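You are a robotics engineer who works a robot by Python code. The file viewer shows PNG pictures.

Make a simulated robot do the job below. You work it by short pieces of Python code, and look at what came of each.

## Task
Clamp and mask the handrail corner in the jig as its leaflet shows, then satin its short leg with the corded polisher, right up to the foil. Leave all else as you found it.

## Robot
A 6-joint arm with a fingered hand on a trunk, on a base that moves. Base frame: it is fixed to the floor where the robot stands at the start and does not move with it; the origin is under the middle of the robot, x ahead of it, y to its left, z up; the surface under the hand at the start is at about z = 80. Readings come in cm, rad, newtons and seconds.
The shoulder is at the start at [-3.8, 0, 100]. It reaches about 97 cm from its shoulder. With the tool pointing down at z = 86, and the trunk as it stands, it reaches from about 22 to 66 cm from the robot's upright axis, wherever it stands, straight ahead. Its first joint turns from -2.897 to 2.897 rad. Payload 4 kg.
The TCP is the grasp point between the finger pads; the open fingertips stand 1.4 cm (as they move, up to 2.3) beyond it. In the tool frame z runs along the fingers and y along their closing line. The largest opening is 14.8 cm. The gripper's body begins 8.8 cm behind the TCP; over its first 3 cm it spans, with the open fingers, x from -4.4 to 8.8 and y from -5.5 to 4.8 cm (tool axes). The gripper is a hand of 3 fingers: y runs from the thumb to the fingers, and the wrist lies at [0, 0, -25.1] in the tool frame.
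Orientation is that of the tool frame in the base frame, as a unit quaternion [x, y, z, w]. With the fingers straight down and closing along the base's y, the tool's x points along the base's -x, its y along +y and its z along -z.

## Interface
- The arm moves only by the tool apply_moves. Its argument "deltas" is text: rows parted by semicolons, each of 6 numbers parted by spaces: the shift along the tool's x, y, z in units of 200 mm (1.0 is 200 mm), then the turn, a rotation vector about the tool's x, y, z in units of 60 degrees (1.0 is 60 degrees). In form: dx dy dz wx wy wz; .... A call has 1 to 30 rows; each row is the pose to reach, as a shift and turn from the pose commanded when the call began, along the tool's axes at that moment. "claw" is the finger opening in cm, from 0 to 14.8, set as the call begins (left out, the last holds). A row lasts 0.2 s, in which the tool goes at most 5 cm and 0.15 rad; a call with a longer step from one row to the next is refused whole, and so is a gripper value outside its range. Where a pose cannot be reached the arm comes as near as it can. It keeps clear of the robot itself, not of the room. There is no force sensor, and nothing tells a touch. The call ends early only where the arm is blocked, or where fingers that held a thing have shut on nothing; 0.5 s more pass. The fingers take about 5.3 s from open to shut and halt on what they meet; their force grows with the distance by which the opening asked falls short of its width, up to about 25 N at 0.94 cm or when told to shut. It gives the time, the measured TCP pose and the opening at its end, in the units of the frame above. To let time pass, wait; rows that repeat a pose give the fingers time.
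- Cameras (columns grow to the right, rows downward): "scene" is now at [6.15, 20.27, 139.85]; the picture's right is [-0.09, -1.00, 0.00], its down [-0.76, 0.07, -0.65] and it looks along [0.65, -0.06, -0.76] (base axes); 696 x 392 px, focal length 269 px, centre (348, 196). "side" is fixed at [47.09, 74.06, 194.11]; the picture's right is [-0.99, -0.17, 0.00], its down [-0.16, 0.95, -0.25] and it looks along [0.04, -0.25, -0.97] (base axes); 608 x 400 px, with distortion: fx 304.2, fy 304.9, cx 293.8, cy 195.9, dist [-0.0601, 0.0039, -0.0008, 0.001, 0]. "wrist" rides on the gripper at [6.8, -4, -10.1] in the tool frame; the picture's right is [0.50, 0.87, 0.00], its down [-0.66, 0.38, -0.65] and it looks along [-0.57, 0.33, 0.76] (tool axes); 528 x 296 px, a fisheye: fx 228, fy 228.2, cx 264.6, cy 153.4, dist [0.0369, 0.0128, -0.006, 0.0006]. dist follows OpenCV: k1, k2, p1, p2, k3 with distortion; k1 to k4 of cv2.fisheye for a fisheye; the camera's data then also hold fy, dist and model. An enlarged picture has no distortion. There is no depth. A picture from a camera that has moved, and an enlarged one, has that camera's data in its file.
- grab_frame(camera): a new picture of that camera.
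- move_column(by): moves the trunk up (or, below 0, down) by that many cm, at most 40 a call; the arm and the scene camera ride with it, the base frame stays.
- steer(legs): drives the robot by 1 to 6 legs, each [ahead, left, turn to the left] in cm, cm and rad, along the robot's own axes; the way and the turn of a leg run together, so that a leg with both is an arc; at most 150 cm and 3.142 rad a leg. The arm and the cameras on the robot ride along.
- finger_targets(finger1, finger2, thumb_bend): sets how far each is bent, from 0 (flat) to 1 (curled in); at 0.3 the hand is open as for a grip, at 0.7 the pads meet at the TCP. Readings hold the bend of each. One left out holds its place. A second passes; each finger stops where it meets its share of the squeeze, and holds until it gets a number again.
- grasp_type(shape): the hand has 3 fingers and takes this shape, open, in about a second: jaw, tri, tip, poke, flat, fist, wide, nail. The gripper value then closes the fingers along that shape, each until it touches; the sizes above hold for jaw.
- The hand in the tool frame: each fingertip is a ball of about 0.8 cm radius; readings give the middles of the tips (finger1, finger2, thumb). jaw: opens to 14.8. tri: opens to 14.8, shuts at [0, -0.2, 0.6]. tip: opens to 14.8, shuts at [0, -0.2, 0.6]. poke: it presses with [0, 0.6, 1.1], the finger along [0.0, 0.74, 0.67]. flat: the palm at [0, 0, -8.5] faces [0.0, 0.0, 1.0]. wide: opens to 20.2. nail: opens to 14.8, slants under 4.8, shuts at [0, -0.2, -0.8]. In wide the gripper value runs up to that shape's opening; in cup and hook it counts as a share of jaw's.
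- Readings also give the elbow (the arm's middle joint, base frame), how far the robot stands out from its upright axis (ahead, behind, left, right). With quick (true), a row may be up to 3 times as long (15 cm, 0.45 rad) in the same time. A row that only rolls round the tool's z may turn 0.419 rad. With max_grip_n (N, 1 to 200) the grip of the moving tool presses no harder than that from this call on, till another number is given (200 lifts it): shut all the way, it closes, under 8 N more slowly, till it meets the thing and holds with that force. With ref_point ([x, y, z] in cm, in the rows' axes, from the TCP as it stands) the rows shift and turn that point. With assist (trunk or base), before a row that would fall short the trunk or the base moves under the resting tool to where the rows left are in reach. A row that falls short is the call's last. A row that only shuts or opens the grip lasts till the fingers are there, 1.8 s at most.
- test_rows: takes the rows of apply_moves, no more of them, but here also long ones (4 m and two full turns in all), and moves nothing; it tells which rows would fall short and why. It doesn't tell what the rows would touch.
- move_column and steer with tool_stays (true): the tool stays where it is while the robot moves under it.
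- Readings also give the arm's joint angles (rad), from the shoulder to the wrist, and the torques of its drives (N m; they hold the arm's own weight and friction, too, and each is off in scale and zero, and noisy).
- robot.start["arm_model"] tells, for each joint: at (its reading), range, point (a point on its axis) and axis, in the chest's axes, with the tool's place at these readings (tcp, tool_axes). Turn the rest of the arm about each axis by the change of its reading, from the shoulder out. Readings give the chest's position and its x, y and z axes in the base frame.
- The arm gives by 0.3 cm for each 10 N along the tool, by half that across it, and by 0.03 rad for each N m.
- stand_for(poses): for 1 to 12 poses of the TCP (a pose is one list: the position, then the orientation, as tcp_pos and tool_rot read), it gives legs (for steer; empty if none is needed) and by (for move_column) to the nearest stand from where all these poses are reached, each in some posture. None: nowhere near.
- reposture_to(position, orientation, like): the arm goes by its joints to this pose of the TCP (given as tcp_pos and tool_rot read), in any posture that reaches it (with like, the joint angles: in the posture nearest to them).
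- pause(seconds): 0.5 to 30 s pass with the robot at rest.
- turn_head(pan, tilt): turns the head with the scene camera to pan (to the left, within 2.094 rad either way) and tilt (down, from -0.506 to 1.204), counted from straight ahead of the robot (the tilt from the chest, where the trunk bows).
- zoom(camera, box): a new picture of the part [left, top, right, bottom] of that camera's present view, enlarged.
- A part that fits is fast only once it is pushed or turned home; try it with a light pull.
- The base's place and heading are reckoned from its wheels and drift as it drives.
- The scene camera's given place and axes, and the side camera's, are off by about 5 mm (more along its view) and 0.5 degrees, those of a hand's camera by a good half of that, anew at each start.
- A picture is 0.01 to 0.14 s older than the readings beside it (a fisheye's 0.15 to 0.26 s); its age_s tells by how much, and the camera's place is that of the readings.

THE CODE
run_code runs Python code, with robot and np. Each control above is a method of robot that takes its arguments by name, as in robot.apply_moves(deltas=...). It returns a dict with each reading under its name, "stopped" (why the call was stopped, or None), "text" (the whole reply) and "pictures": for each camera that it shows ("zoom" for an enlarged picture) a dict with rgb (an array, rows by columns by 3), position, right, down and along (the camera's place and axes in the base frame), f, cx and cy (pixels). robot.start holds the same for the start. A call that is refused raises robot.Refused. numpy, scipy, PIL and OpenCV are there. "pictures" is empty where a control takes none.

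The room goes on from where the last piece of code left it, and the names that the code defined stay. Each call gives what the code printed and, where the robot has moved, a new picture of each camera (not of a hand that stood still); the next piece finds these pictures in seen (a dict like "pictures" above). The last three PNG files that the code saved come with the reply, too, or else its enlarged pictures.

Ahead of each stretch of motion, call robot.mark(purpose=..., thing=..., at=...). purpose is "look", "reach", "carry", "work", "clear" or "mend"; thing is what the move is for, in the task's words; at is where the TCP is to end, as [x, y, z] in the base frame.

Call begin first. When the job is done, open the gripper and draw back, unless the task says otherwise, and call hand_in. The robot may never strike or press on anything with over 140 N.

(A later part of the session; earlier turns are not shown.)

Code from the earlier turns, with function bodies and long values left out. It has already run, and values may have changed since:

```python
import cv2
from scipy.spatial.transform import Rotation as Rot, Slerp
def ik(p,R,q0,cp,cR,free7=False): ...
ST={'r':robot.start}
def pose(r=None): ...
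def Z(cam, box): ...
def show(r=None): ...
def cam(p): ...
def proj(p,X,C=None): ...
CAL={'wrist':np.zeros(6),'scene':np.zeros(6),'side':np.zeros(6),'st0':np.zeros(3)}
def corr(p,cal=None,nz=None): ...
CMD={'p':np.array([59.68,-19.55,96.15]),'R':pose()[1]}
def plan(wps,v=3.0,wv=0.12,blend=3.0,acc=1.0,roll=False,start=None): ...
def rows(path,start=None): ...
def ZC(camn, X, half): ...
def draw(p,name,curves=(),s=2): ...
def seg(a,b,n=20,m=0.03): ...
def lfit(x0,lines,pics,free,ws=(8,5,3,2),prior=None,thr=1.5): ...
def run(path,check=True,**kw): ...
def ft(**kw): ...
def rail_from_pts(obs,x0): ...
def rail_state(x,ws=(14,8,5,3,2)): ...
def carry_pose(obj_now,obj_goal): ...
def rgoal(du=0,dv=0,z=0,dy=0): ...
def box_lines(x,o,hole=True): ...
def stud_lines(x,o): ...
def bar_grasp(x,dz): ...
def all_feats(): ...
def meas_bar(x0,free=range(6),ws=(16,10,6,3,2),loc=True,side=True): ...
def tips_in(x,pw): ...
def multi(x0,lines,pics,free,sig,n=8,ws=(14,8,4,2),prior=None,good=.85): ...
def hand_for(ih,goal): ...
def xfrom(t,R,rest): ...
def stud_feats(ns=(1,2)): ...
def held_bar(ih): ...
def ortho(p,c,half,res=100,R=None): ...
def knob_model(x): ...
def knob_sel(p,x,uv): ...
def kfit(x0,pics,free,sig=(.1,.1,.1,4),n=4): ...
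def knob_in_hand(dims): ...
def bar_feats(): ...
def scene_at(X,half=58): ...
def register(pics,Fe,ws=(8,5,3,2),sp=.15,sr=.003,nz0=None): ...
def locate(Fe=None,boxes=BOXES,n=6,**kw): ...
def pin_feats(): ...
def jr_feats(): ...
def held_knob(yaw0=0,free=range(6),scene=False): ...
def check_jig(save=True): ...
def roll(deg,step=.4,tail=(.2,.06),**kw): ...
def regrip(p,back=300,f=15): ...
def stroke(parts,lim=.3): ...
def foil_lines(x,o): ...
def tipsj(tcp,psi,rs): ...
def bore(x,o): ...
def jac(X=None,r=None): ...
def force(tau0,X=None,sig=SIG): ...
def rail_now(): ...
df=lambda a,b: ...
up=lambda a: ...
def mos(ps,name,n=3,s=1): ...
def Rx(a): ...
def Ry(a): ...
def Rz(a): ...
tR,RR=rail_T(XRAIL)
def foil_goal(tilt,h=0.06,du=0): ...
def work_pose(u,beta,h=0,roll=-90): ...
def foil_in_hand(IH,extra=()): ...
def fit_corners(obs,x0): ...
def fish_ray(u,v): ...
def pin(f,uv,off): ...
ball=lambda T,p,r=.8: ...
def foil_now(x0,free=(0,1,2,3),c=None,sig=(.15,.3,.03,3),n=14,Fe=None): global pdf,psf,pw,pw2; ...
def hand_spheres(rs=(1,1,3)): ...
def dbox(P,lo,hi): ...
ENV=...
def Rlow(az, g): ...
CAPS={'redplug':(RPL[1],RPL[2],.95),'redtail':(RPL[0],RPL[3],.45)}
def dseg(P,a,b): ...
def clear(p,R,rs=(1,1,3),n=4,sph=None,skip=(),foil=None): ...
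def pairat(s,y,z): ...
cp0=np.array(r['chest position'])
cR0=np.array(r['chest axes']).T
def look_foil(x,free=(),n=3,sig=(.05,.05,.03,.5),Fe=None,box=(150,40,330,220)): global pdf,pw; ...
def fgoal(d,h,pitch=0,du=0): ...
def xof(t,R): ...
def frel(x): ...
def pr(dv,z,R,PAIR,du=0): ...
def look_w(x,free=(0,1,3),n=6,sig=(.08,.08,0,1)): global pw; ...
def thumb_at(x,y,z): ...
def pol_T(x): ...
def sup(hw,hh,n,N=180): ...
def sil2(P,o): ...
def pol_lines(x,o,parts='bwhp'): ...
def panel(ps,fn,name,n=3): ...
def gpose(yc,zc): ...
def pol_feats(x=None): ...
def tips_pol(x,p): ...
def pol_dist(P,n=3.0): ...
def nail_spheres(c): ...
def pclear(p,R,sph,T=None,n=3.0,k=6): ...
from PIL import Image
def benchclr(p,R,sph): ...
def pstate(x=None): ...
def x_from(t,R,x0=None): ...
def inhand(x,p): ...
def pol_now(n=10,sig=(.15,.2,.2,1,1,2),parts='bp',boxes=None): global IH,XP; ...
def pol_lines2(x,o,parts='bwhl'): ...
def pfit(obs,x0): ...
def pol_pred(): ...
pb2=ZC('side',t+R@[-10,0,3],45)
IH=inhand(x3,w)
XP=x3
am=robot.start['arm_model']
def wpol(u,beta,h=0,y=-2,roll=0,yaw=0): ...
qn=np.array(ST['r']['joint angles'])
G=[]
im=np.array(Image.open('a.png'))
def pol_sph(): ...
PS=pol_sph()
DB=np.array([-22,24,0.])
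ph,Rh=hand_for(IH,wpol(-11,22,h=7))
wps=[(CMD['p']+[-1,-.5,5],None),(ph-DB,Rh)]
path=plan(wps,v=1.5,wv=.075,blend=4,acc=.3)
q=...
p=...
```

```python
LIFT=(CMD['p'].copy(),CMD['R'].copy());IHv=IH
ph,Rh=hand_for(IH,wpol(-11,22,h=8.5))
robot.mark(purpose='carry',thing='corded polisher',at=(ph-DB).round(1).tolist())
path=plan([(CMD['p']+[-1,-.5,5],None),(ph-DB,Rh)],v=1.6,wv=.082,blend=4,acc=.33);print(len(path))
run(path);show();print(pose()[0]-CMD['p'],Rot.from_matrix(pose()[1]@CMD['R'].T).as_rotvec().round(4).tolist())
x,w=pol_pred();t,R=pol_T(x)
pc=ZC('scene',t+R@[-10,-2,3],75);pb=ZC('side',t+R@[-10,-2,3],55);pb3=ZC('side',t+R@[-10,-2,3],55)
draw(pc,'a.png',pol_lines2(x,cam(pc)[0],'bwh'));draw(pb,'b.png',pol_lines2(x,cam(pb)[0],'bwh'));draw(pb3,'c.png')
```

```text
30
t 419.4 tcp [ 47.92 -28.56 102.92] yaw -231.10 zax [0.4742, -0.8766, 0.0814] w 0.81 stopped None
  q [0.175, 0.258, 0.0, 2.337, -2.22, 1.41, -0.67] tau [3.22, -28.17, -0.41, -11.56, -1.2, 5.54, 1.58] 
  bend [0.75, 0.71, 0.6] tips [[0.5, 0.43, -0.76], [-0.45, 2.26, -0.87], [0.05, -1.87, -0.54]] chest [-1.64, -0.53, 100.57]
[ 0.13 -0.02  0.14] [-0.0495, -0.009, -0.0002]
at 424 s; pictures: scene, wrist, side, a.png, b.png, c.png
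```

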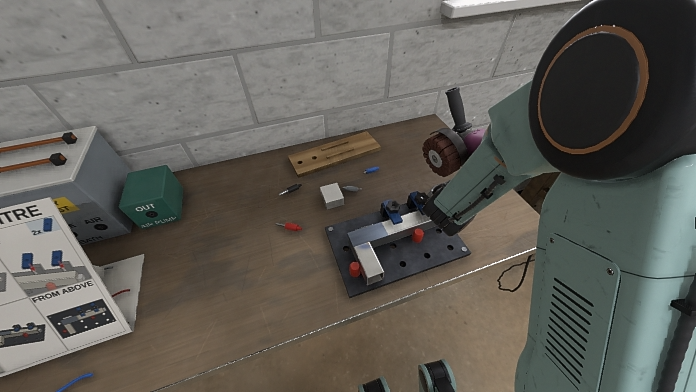

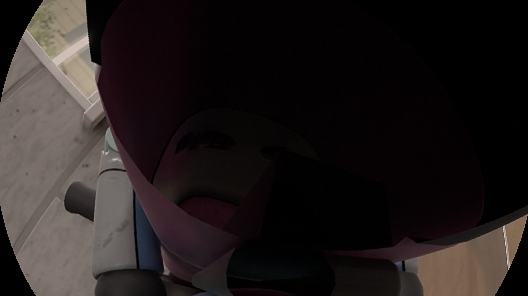

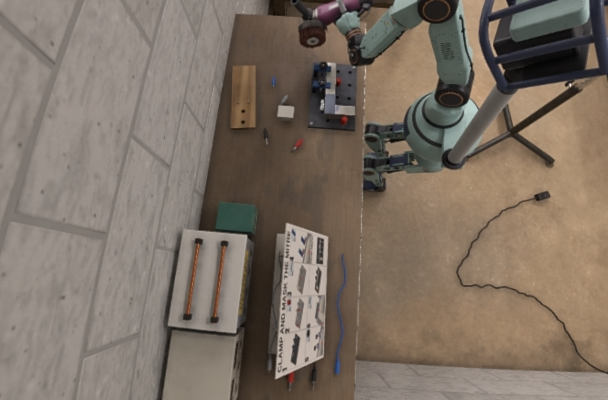

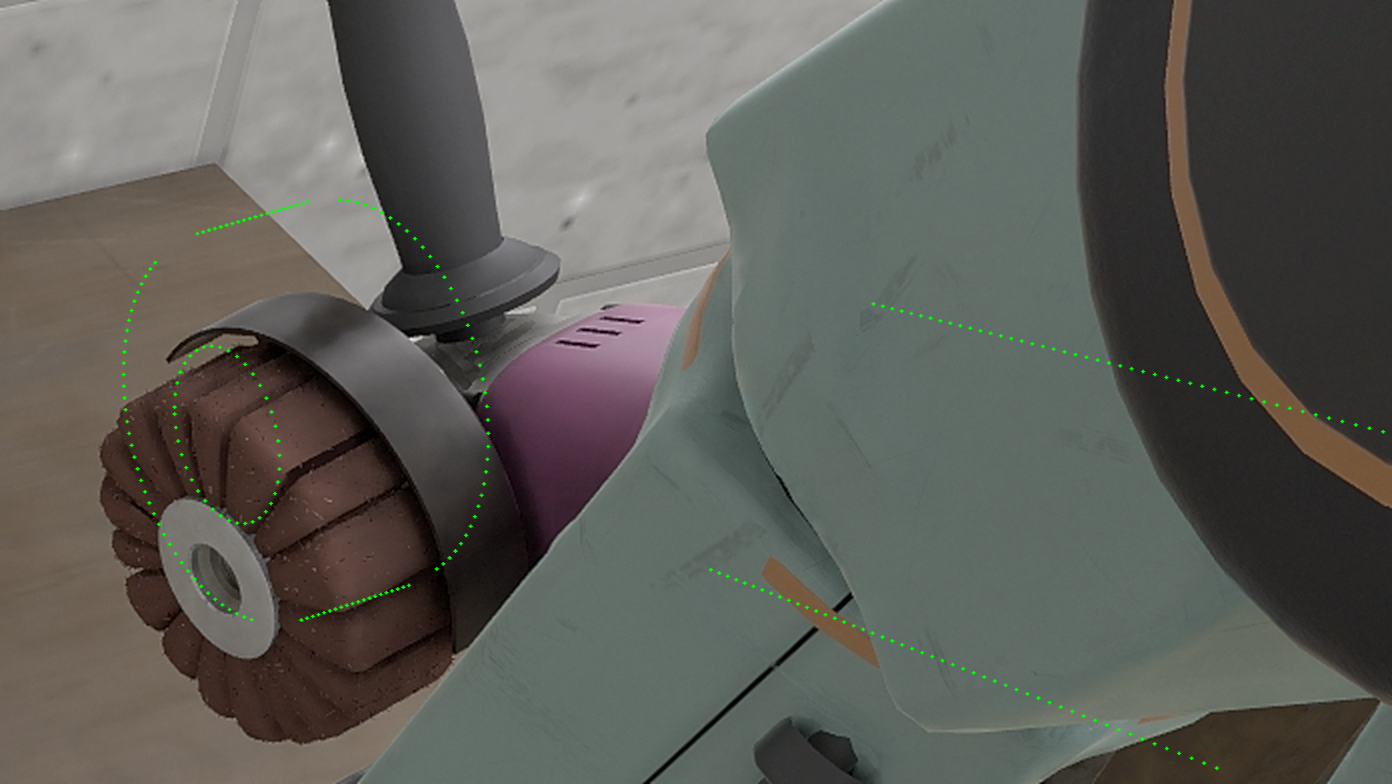

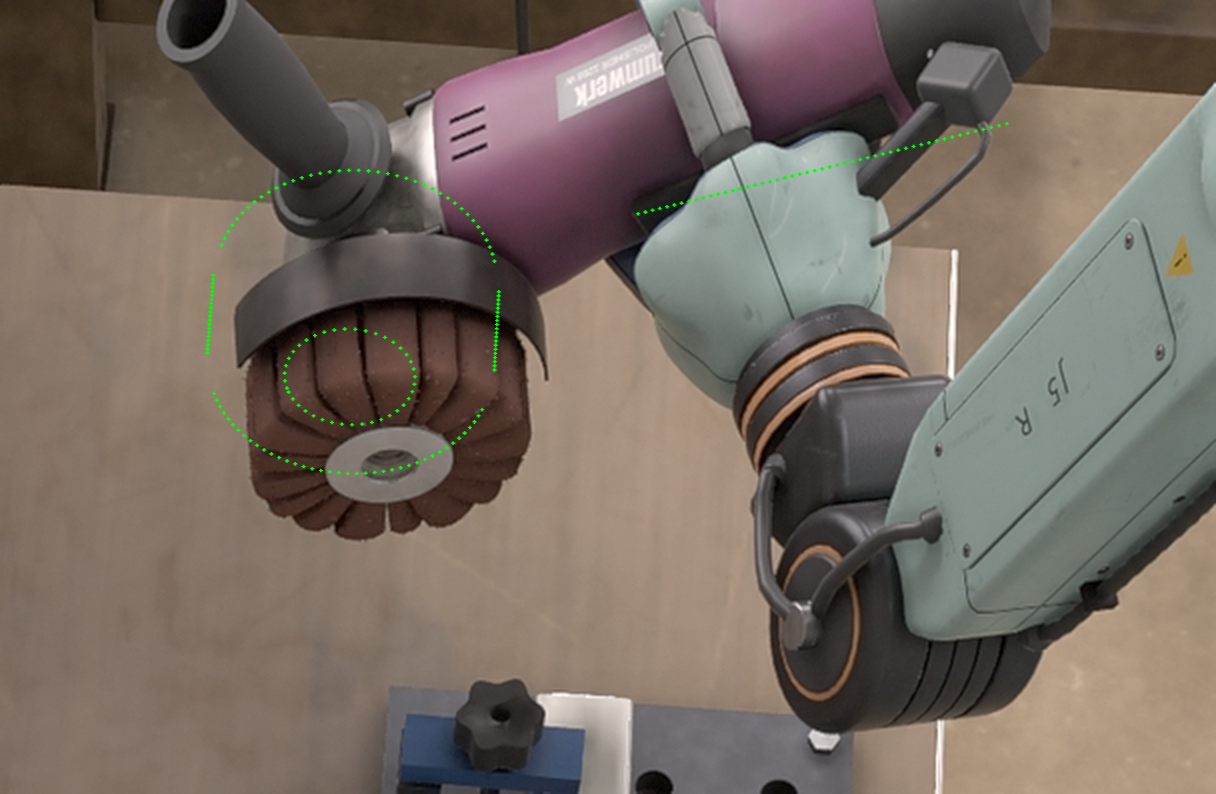

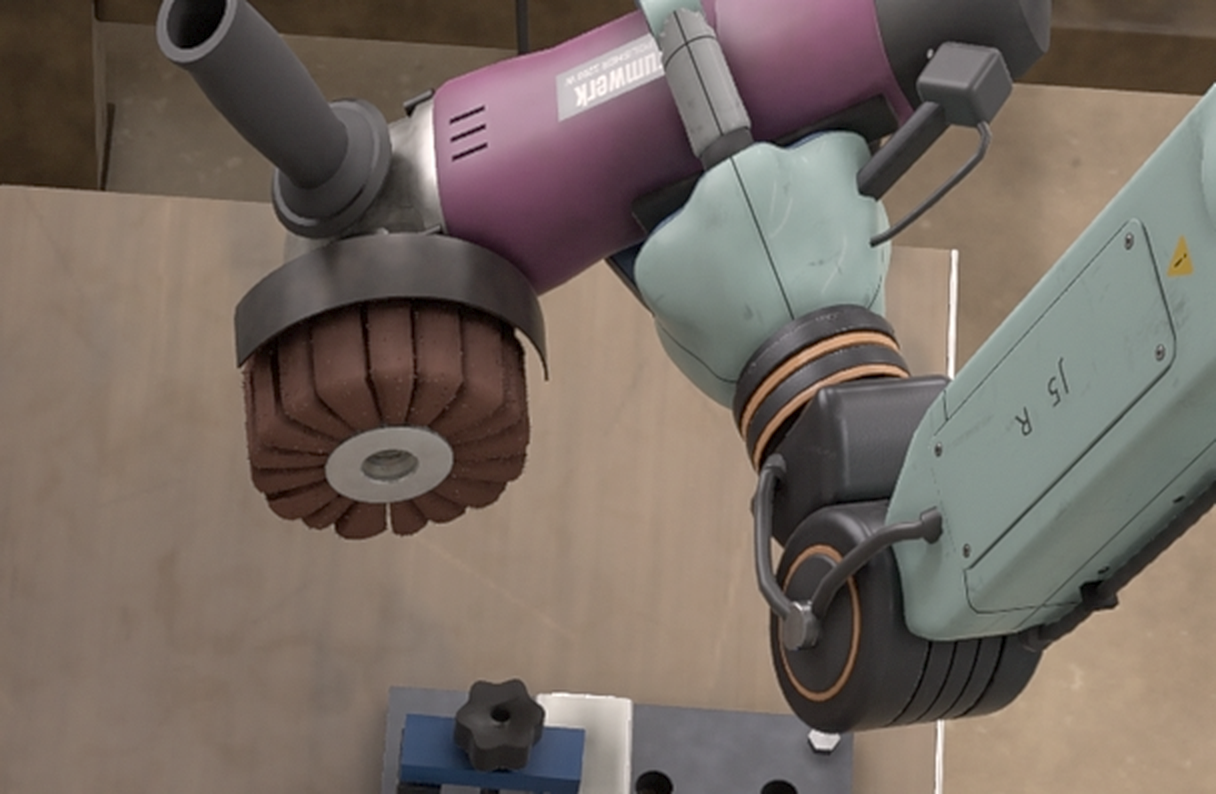

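```python
def tri2(o):
    A=np.zeros((3,3));b=np.zeros(3);rs=[]
    for p,(u,v) in o:
        c,Rc=cam(p);d=Rc@np.array([(u/2-p['cx'])/p['f'],(v/2-p['cy'])/p['f'],1]);d/=np.linalg.norm(d);M=np.eye(3)-np.outer(d,d);A+=M;b+=M@c;rs.append((M,c))
    X=np.linalg.solve(A,b);return X,max(np.linalg.norm(M@(X-c)) for M,c in rs)
x=pfit([(pc,'hub',(217,578)),(pb,'hub',(390,464)),(pc,'gHi',(456,653)),(pb,'gHi',(548,380)),(pb,(-9.1,-3.1,.85),(560,121)),(pb,(-9.1,-3.1,-.85),(556,68))],x);print(x[:6]);inhand(x,w)
t,R=pol_T(x)
for nm,a,b in (('hub',(217,578),(390,464)),('gHi',(456,653),(548,380)),('gEnd',(169,360),(239,368)),('vent',(600,332),(468,133)),('v1',(623,320),(467,114)),('v3',(579,344),(469,152))):
    X,e=tri2([(pc,a),(pb,b)]);print(nm,((X-t)@R).round(2),round(e,2))
def pol_lines3(x,o,parts='whg'):
    t,R=pol_T(x);L=pol_lines(x,o,parts);oc=R.T@(o-t)
    if 'g' in parts:
        a=np.radians(np.linspace(165,305,50));L.append(t+np.c_[6.25*np.cos(a),6.25*np.sin(a),np.full(50,6.27)]@R.T)
    return L
x3,q=lfit(x,lambda x,o:pol_lines3(x,o,'whg'),[pc,pb],range(6),ws=(4,3,2),prior=lambda z:(z[:6]-x[:6])*[0,0,0,0,5,0]);print(x3[:6],q);inhand(x3,w)
draw(pc,'a.png',pol_lines3(x3,cam(pc)[0],'bwhg'));draw(pb,'b.png',pol_lines3(x3,cam(pb)[0],'bwhg'))
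```

```text
res 2.0
[  57.41  -22.7    97.32    6.91   30.75 -106.12]
BC in tool [-1.91 -1.17 -4.18] paddle front [-3.46 -0.85 -7.95] paddle a=-15 [ 0.52 -1.55 -9.09] a [-0.948, 0.167, 0.271] s [-0.265, 0.059, -0.963]
hub [-0.02 -0.03  8.67] 0.06
gHi [-5.54  2.7   6.27] 0.06
gEnd [ 3.55 -4.76  5.78] 0.08
vent [-5.49 -2.8  -0.33] 0.05
v1 [-5.49 -2.74 -1.05] 0.05
v3 [-5.48 -2.82  0.35] 0.07
[  57.26  -22.89   96.96    7.66   30.77 -102.94] (325, 0.48)
BC in tool [-1.82 -0.72 -3.99] paddle front [-3.36 -0.6  -7.77] paddle a=-15 [ 0.63 -1.29 -8.87] a [-0.951, 0.165, 0.26] s [-0.263, 0.009, -0.965]
at 424 s; pictures: a.png, b.png
```

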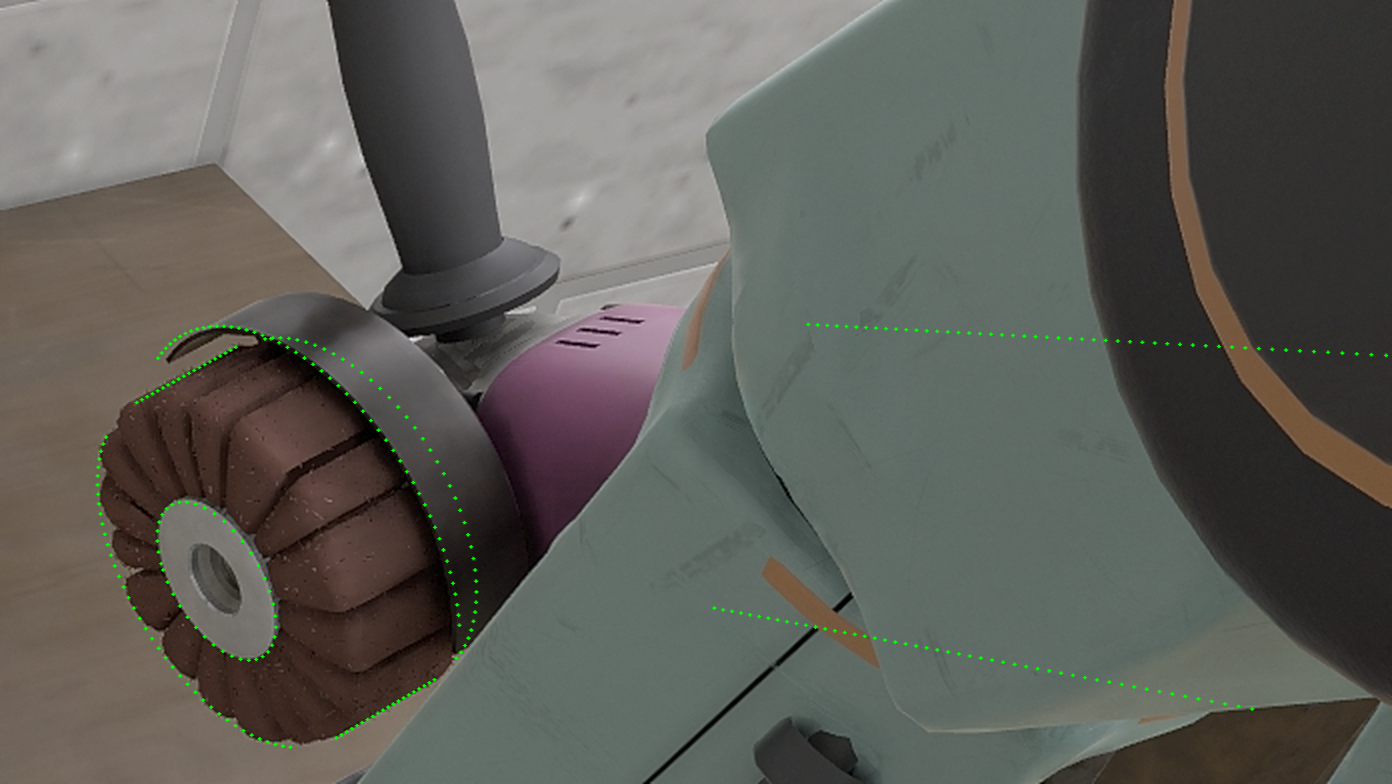

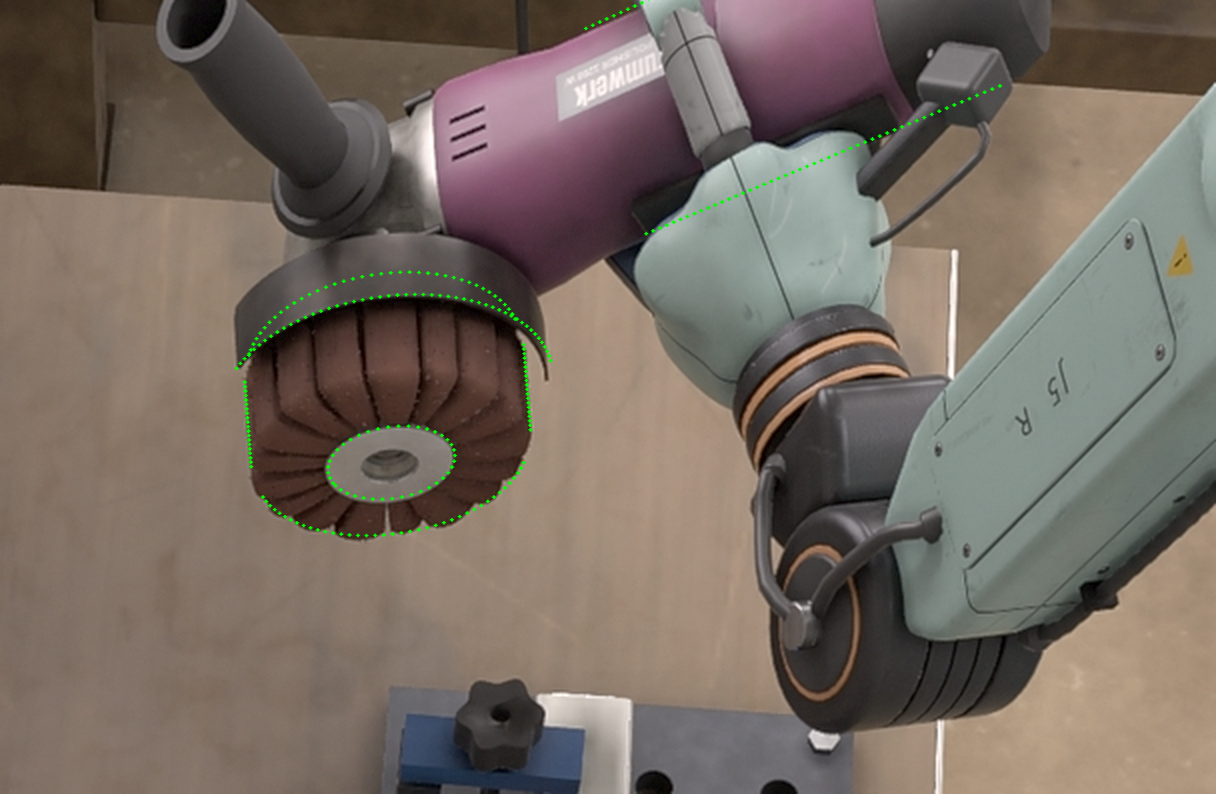

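```python
t,R=pol_T(x3)
A1=ZC('scene',t+R@[-1,-2,5],58);A2=ZC('scene',t+R@[-1,-9,0],58);B1=ZC('side',t+R@[-7,-5,1],51)
SETH=[A1,A2,B1];wH=w
draw(A1,'a.png');draw(A2,'b.png');draw(B1,'c.png')
t0,R0_=pol_T(XP)
for uv in ((495,488),(503,507),(511,526)):
    c,Rc=cam(pb2);d=Rc@np.array([(uv[0]/2-pb2['cx'])/pb2['f'],(uv[1]/2-pb2['cy'])/pb2['f'],1]);c=(c-t0)@R0_;d=d@R0_
    print([(c+d*(n-c[1])/d[1]).round(2) for n in (3.0,3.4)])
for nm,a,b in (('hub',(217,578),(390,464)),('gHi',(456,653),(548,380)),('gEnd',(169,360),(239,368)),('vent',(600,332),(468,133)),('v1',(623,320),(467,114)),('v3',(579,344),(469,152))):
    X,e=tri2([(pc,a),(pb,b)]);print(nm,((X-t)@R).round(2),round(e,2))
```

```text
[array([-5.41,  3.  ,  0.43]), array([-5.58,  3.4 ,  0.7 ])]
[array([-5.38,  3.  , -0.28]), array([-5.56,  3.4 , -0.01])]
[array([-5.36,  3.  , -1.  ]), array([-5.53,  3.4 , -0.73])]
hub [ 0.04 -0.04  8.74] 0.06
gHi [-5.51  2.57  6.27] 0.06
gEnd [ 3.59 -4.89  6.05] 0.08
vent [-5.52 -3.25 -0.05] 0.05
v1 [-5.53 -3.22 -0.77] 0.05
v3 [-5.5  -3.23  0.62] 0.07
at 428 s; pictures: a.png, b.png, c.png
```

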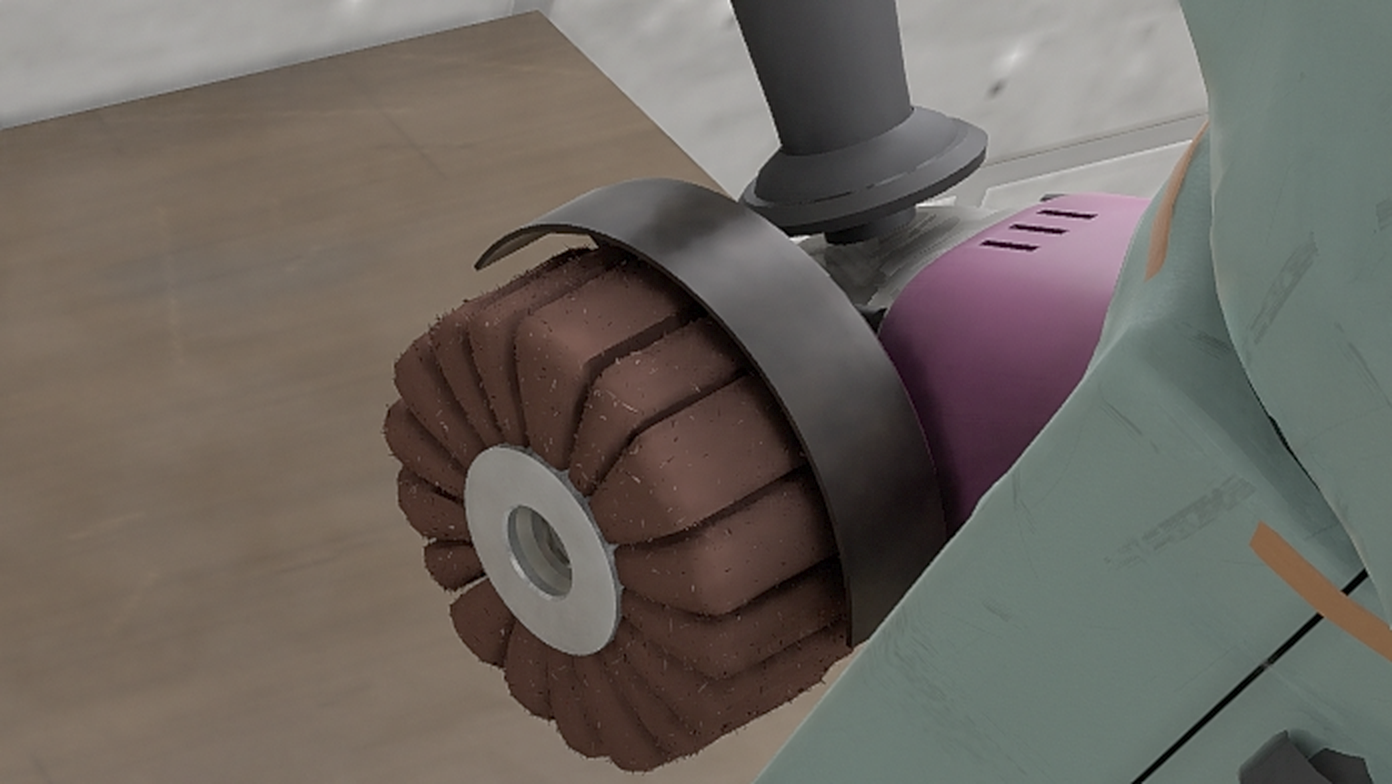

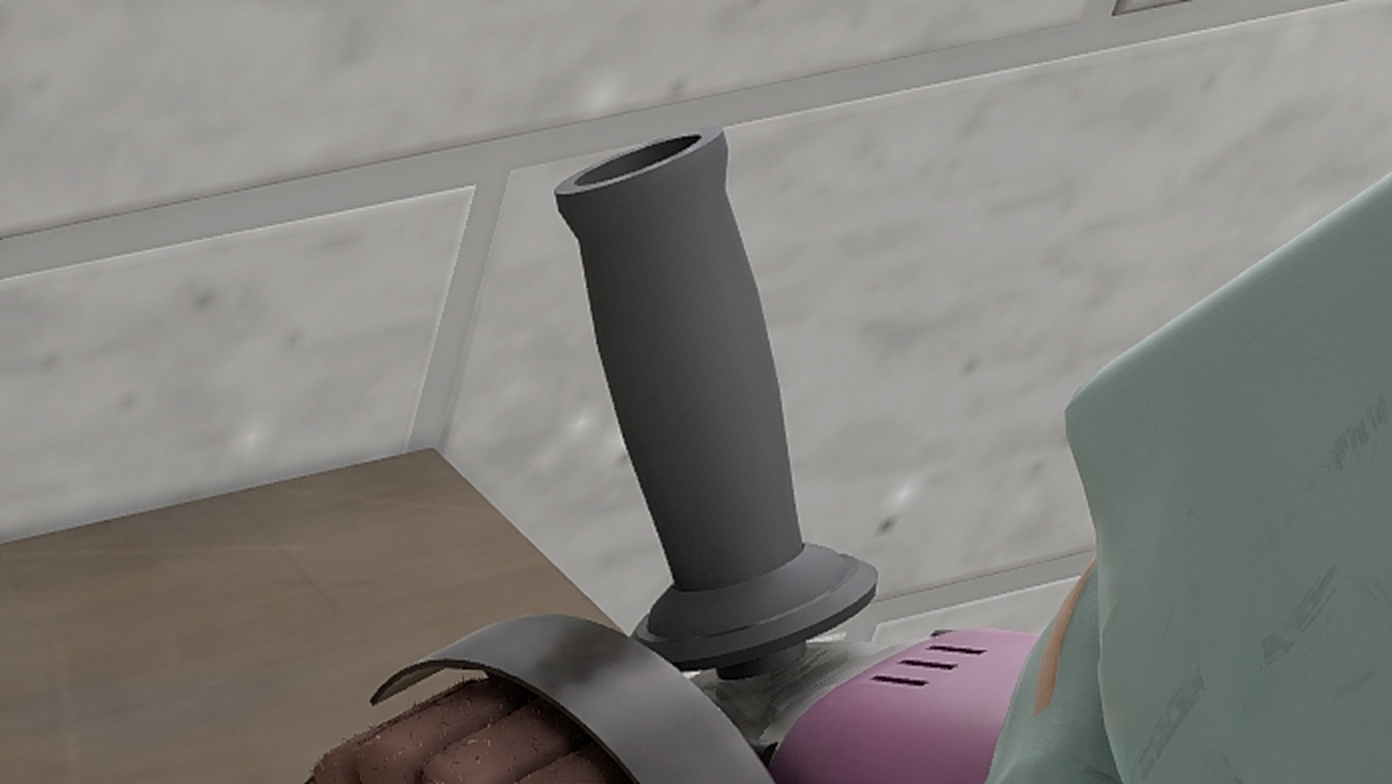

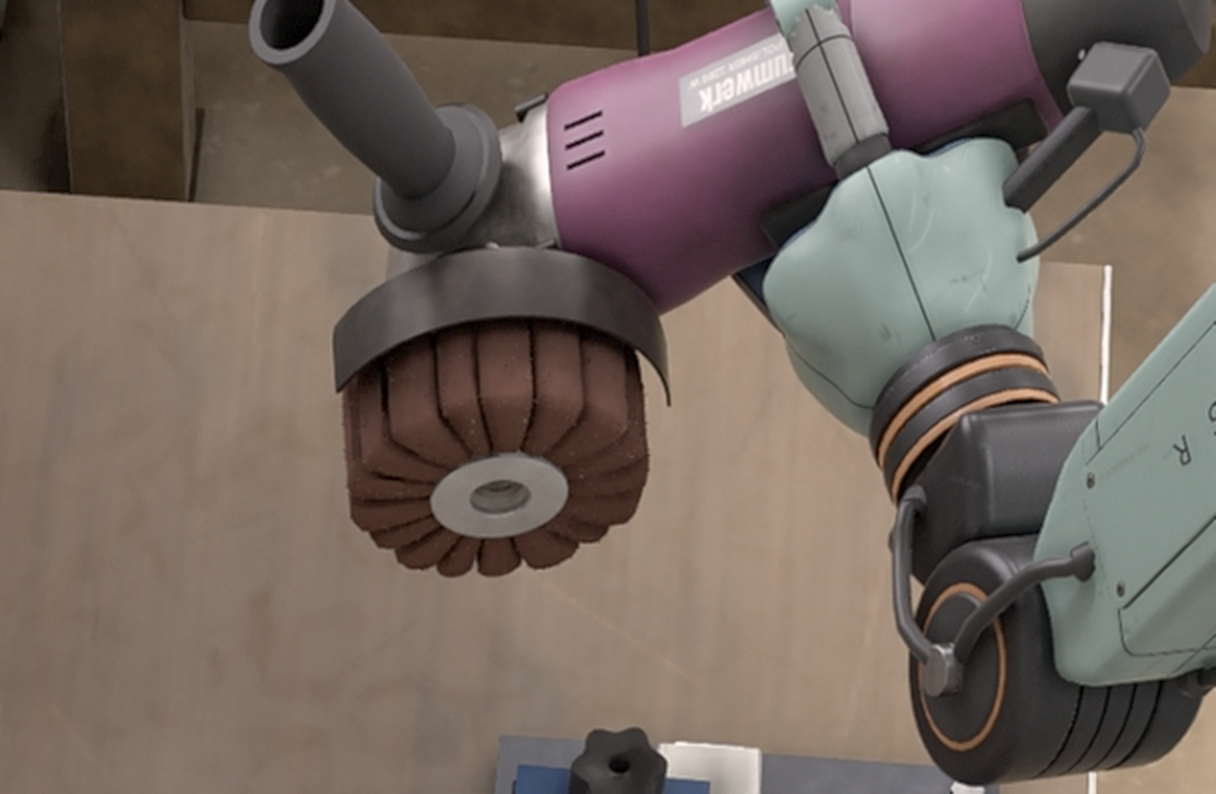

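```python
for nm,o in (('hub',[(A1,(543,550)),(B1,(500,495))]),('hend',[(A2,(637,161)),(B1,(292,14))]),('vent',[(A1,(1039,230)),(B1,(585,141))]),('gHi',[(A1,(852,646)),(B1,(669,405))])):
    X,e=tri2(o);print(nm,((X-t)@R).round(2),round(e,2))
    if nm=='hend': HEND=(X-t)@R
def arc(c,r,ax,a0,a1,n):
    a=np.radians(np.linspace(a0,a1,n));X=np.zeros((n,3));X[:,ax[0]]=r*np.cos(a);X[:,ax[1]]=r*np.sin(a);return X+c
def head_lines(x,o):
    t,R=pol_T(x);hr,gr,g1,g0,ha,hn,hs,hq,a0,s0,s1,nn=x[6:18];side=o[2]>170
    L=[arc([0,0,8.72],hr,(0,1),0,355,60),arc([0,0,g1],gr,(0,1),175,295,50),arc([0,0,g0],gr,(0,1),190,290,40),arc([ha,hn,hs],hq,(0,2),0,350,40)]
    if side:
        L+=[seg(np.array([a0,nn,s0+.15]),np.array([a0,nn,s1-.15]),12),seg(np.array([a0-.2,nn,s0]),np.array([a0-2.6,nn,s0]),14),seg(np.array([a0-.2,nn,s1]),np.array([a0-2.6,nn,s1]),14)]
    return [t+X@R.T for X in L]
xh=np.r_[x3[:6],2.36,6.2,6.2,3.6,HEND,1.05,-9.1,-.85,.85,-3.1]
Xv=tri2([(A1,(1039,230)),(B1,(585,141))])[0]
def pr(z): t,R=pol_T(z);return ((Xv-t)@R-[-5.53,-3.35,0])*15
xh,q=lfit(xh,head_lines,SETH,range(17),ws=(5,3,2,1.5),prior=pr);print(xh,q,pr(xh)/15)
for p,n in zip(SETH,'abc'): draw(p,n+'.png',head_lines(xh,cam(p)[0]))
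IH=inhand(xh,wH);XH=xh
```

```text
hub [0.06 0.   8.67] 0.06
hend [ -0.22 -13.48  -0.64] 0.07
vent [-5.55 -3.26 -0.02] 0.06
gHi [-5.46  2.57  6.22] 0.06
[ 5.75e+01 -2.29e+01  9.70e+01  8.41e+00  2.87e+01 -1.06e+02  2.43e+00  7.50e+00  6.62e+00  4.35e+00  1.96e+15 -7.55e+14  7.82e+13  2.62e+00 -8.97e+00
 -9.60e-01  6.49e-01 -3.10e+00] (238, 0.77) [-0.12 -0.01 -0.1 ]
BC in tool [-1.95 -0.37 -3.8 ] paddle front [-3.45 -0.02 -7.59] paddle a=-15 [ 0.57 -0.56 -8.68] a [-0.958, 0.128, 0.259] s [-0.251, 0.07, -0.965]
at 428 s; pictures: a.png, b.png, c.png
```

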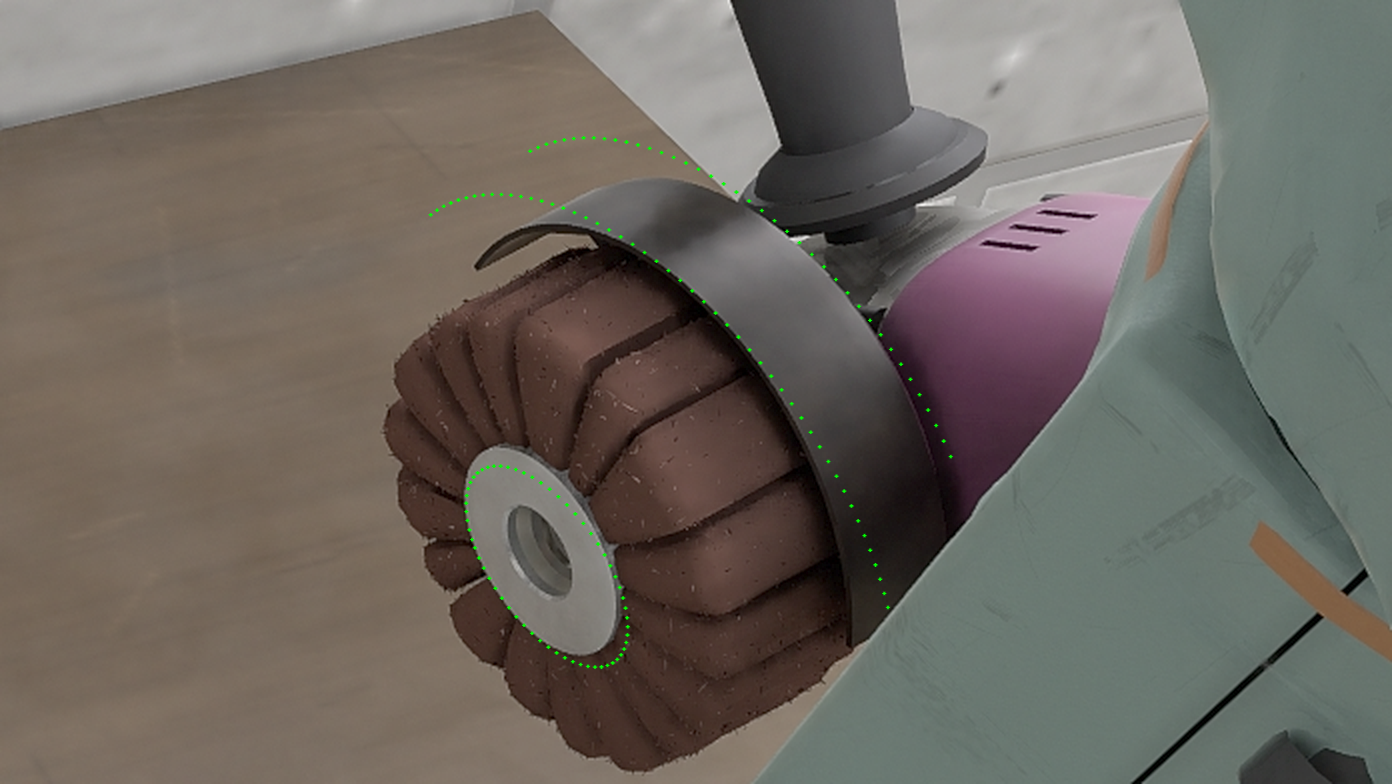

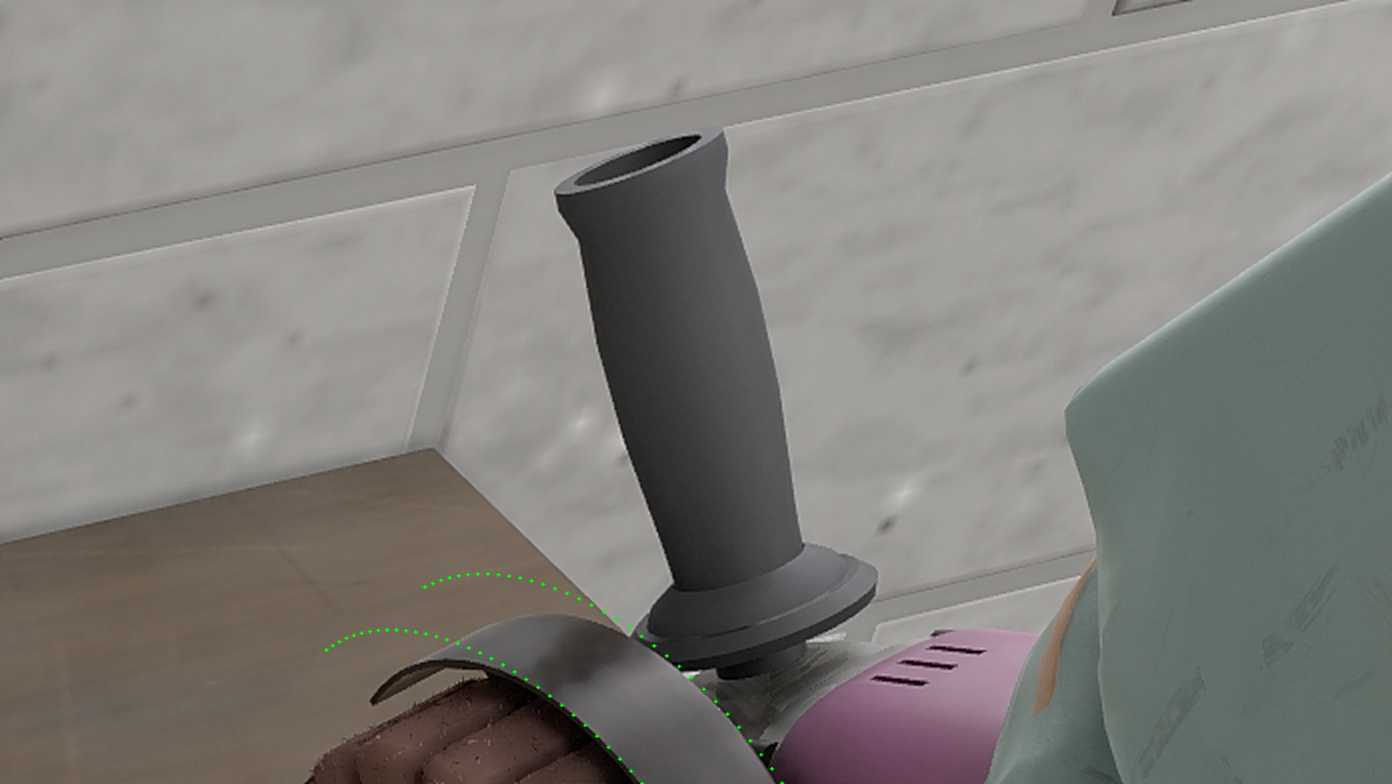

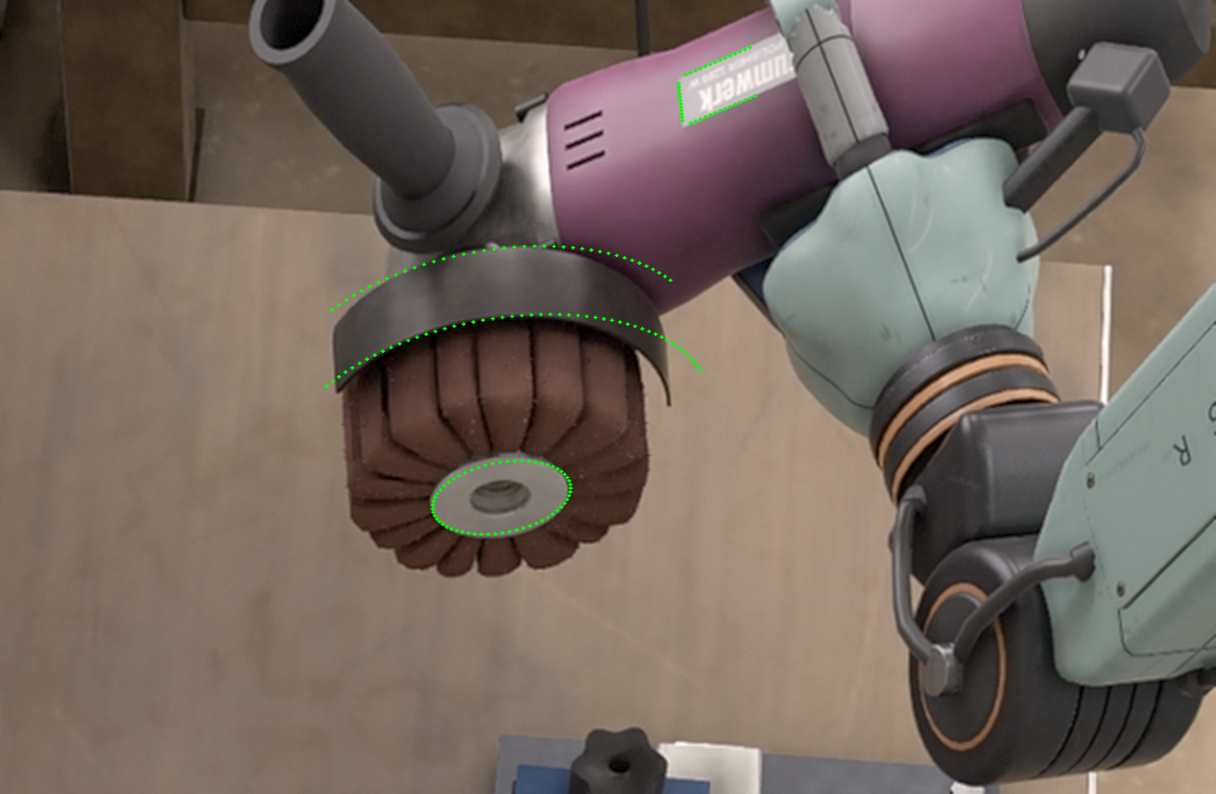

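```python
xh0=np.r_[x3[:6],2.36,6.15,6.2,3.6,HEND,1.1,-9.1,-.85,.85,-3.1]
def pr(z): t,R=pol_T(z);return np.r_[((Xv-t)@R-[-5.53,-3.33,0])*15,(z[6:]-xh0[6:])*5,(z[:6]-xh0[:6])*[2,2,2,.4,.4,.4]]
xh,q=lfit(xh0,head_lines,SETH,range(6,17),ws=(4,3),prior=pr);print(xh,q)
xh,q=lfit(xh,head_lines,SETH,range(17),ws=(3,2,2),prior=pr);print(xh,q,pr(xh)[:3]/15)
for p,n in zip(SETH,'abc'): draw(p,n+'.png',head_lines(xh,cam(p)[0]))
IH=inhand(xh,wH);XH=xh
```

```text
[  57.26  -22.89   96.96    7.66   30.77 -102.94    2.37    6.52    6.44    4.09   -0.22  -13.51   -0.64    1.18   -8.95   -0.73    0.94   -3.1 ] (425, 0.54)
[  57.39  -22.91   96.89    7.96   30.08 -104.29    2.39    6.69    6.33    4.03   -0.23  -13.54   -0.64    1.1    -9.01   -0.84    0.81   -3.1 ] (366, 0.58) [-0.12  0.   -0.05]
BC in tool [-1.92 -0.56 -3.9 ] paddle front [-3.44 -0.34 -7.69] paddle a=-15 [ 0.57 -0.98 -8.78] a [-0.954, 0.152, 0.259] s [-0.257, 0.034, -0.966]
at 428 s; pictures: a.png, b.png, c.png
```

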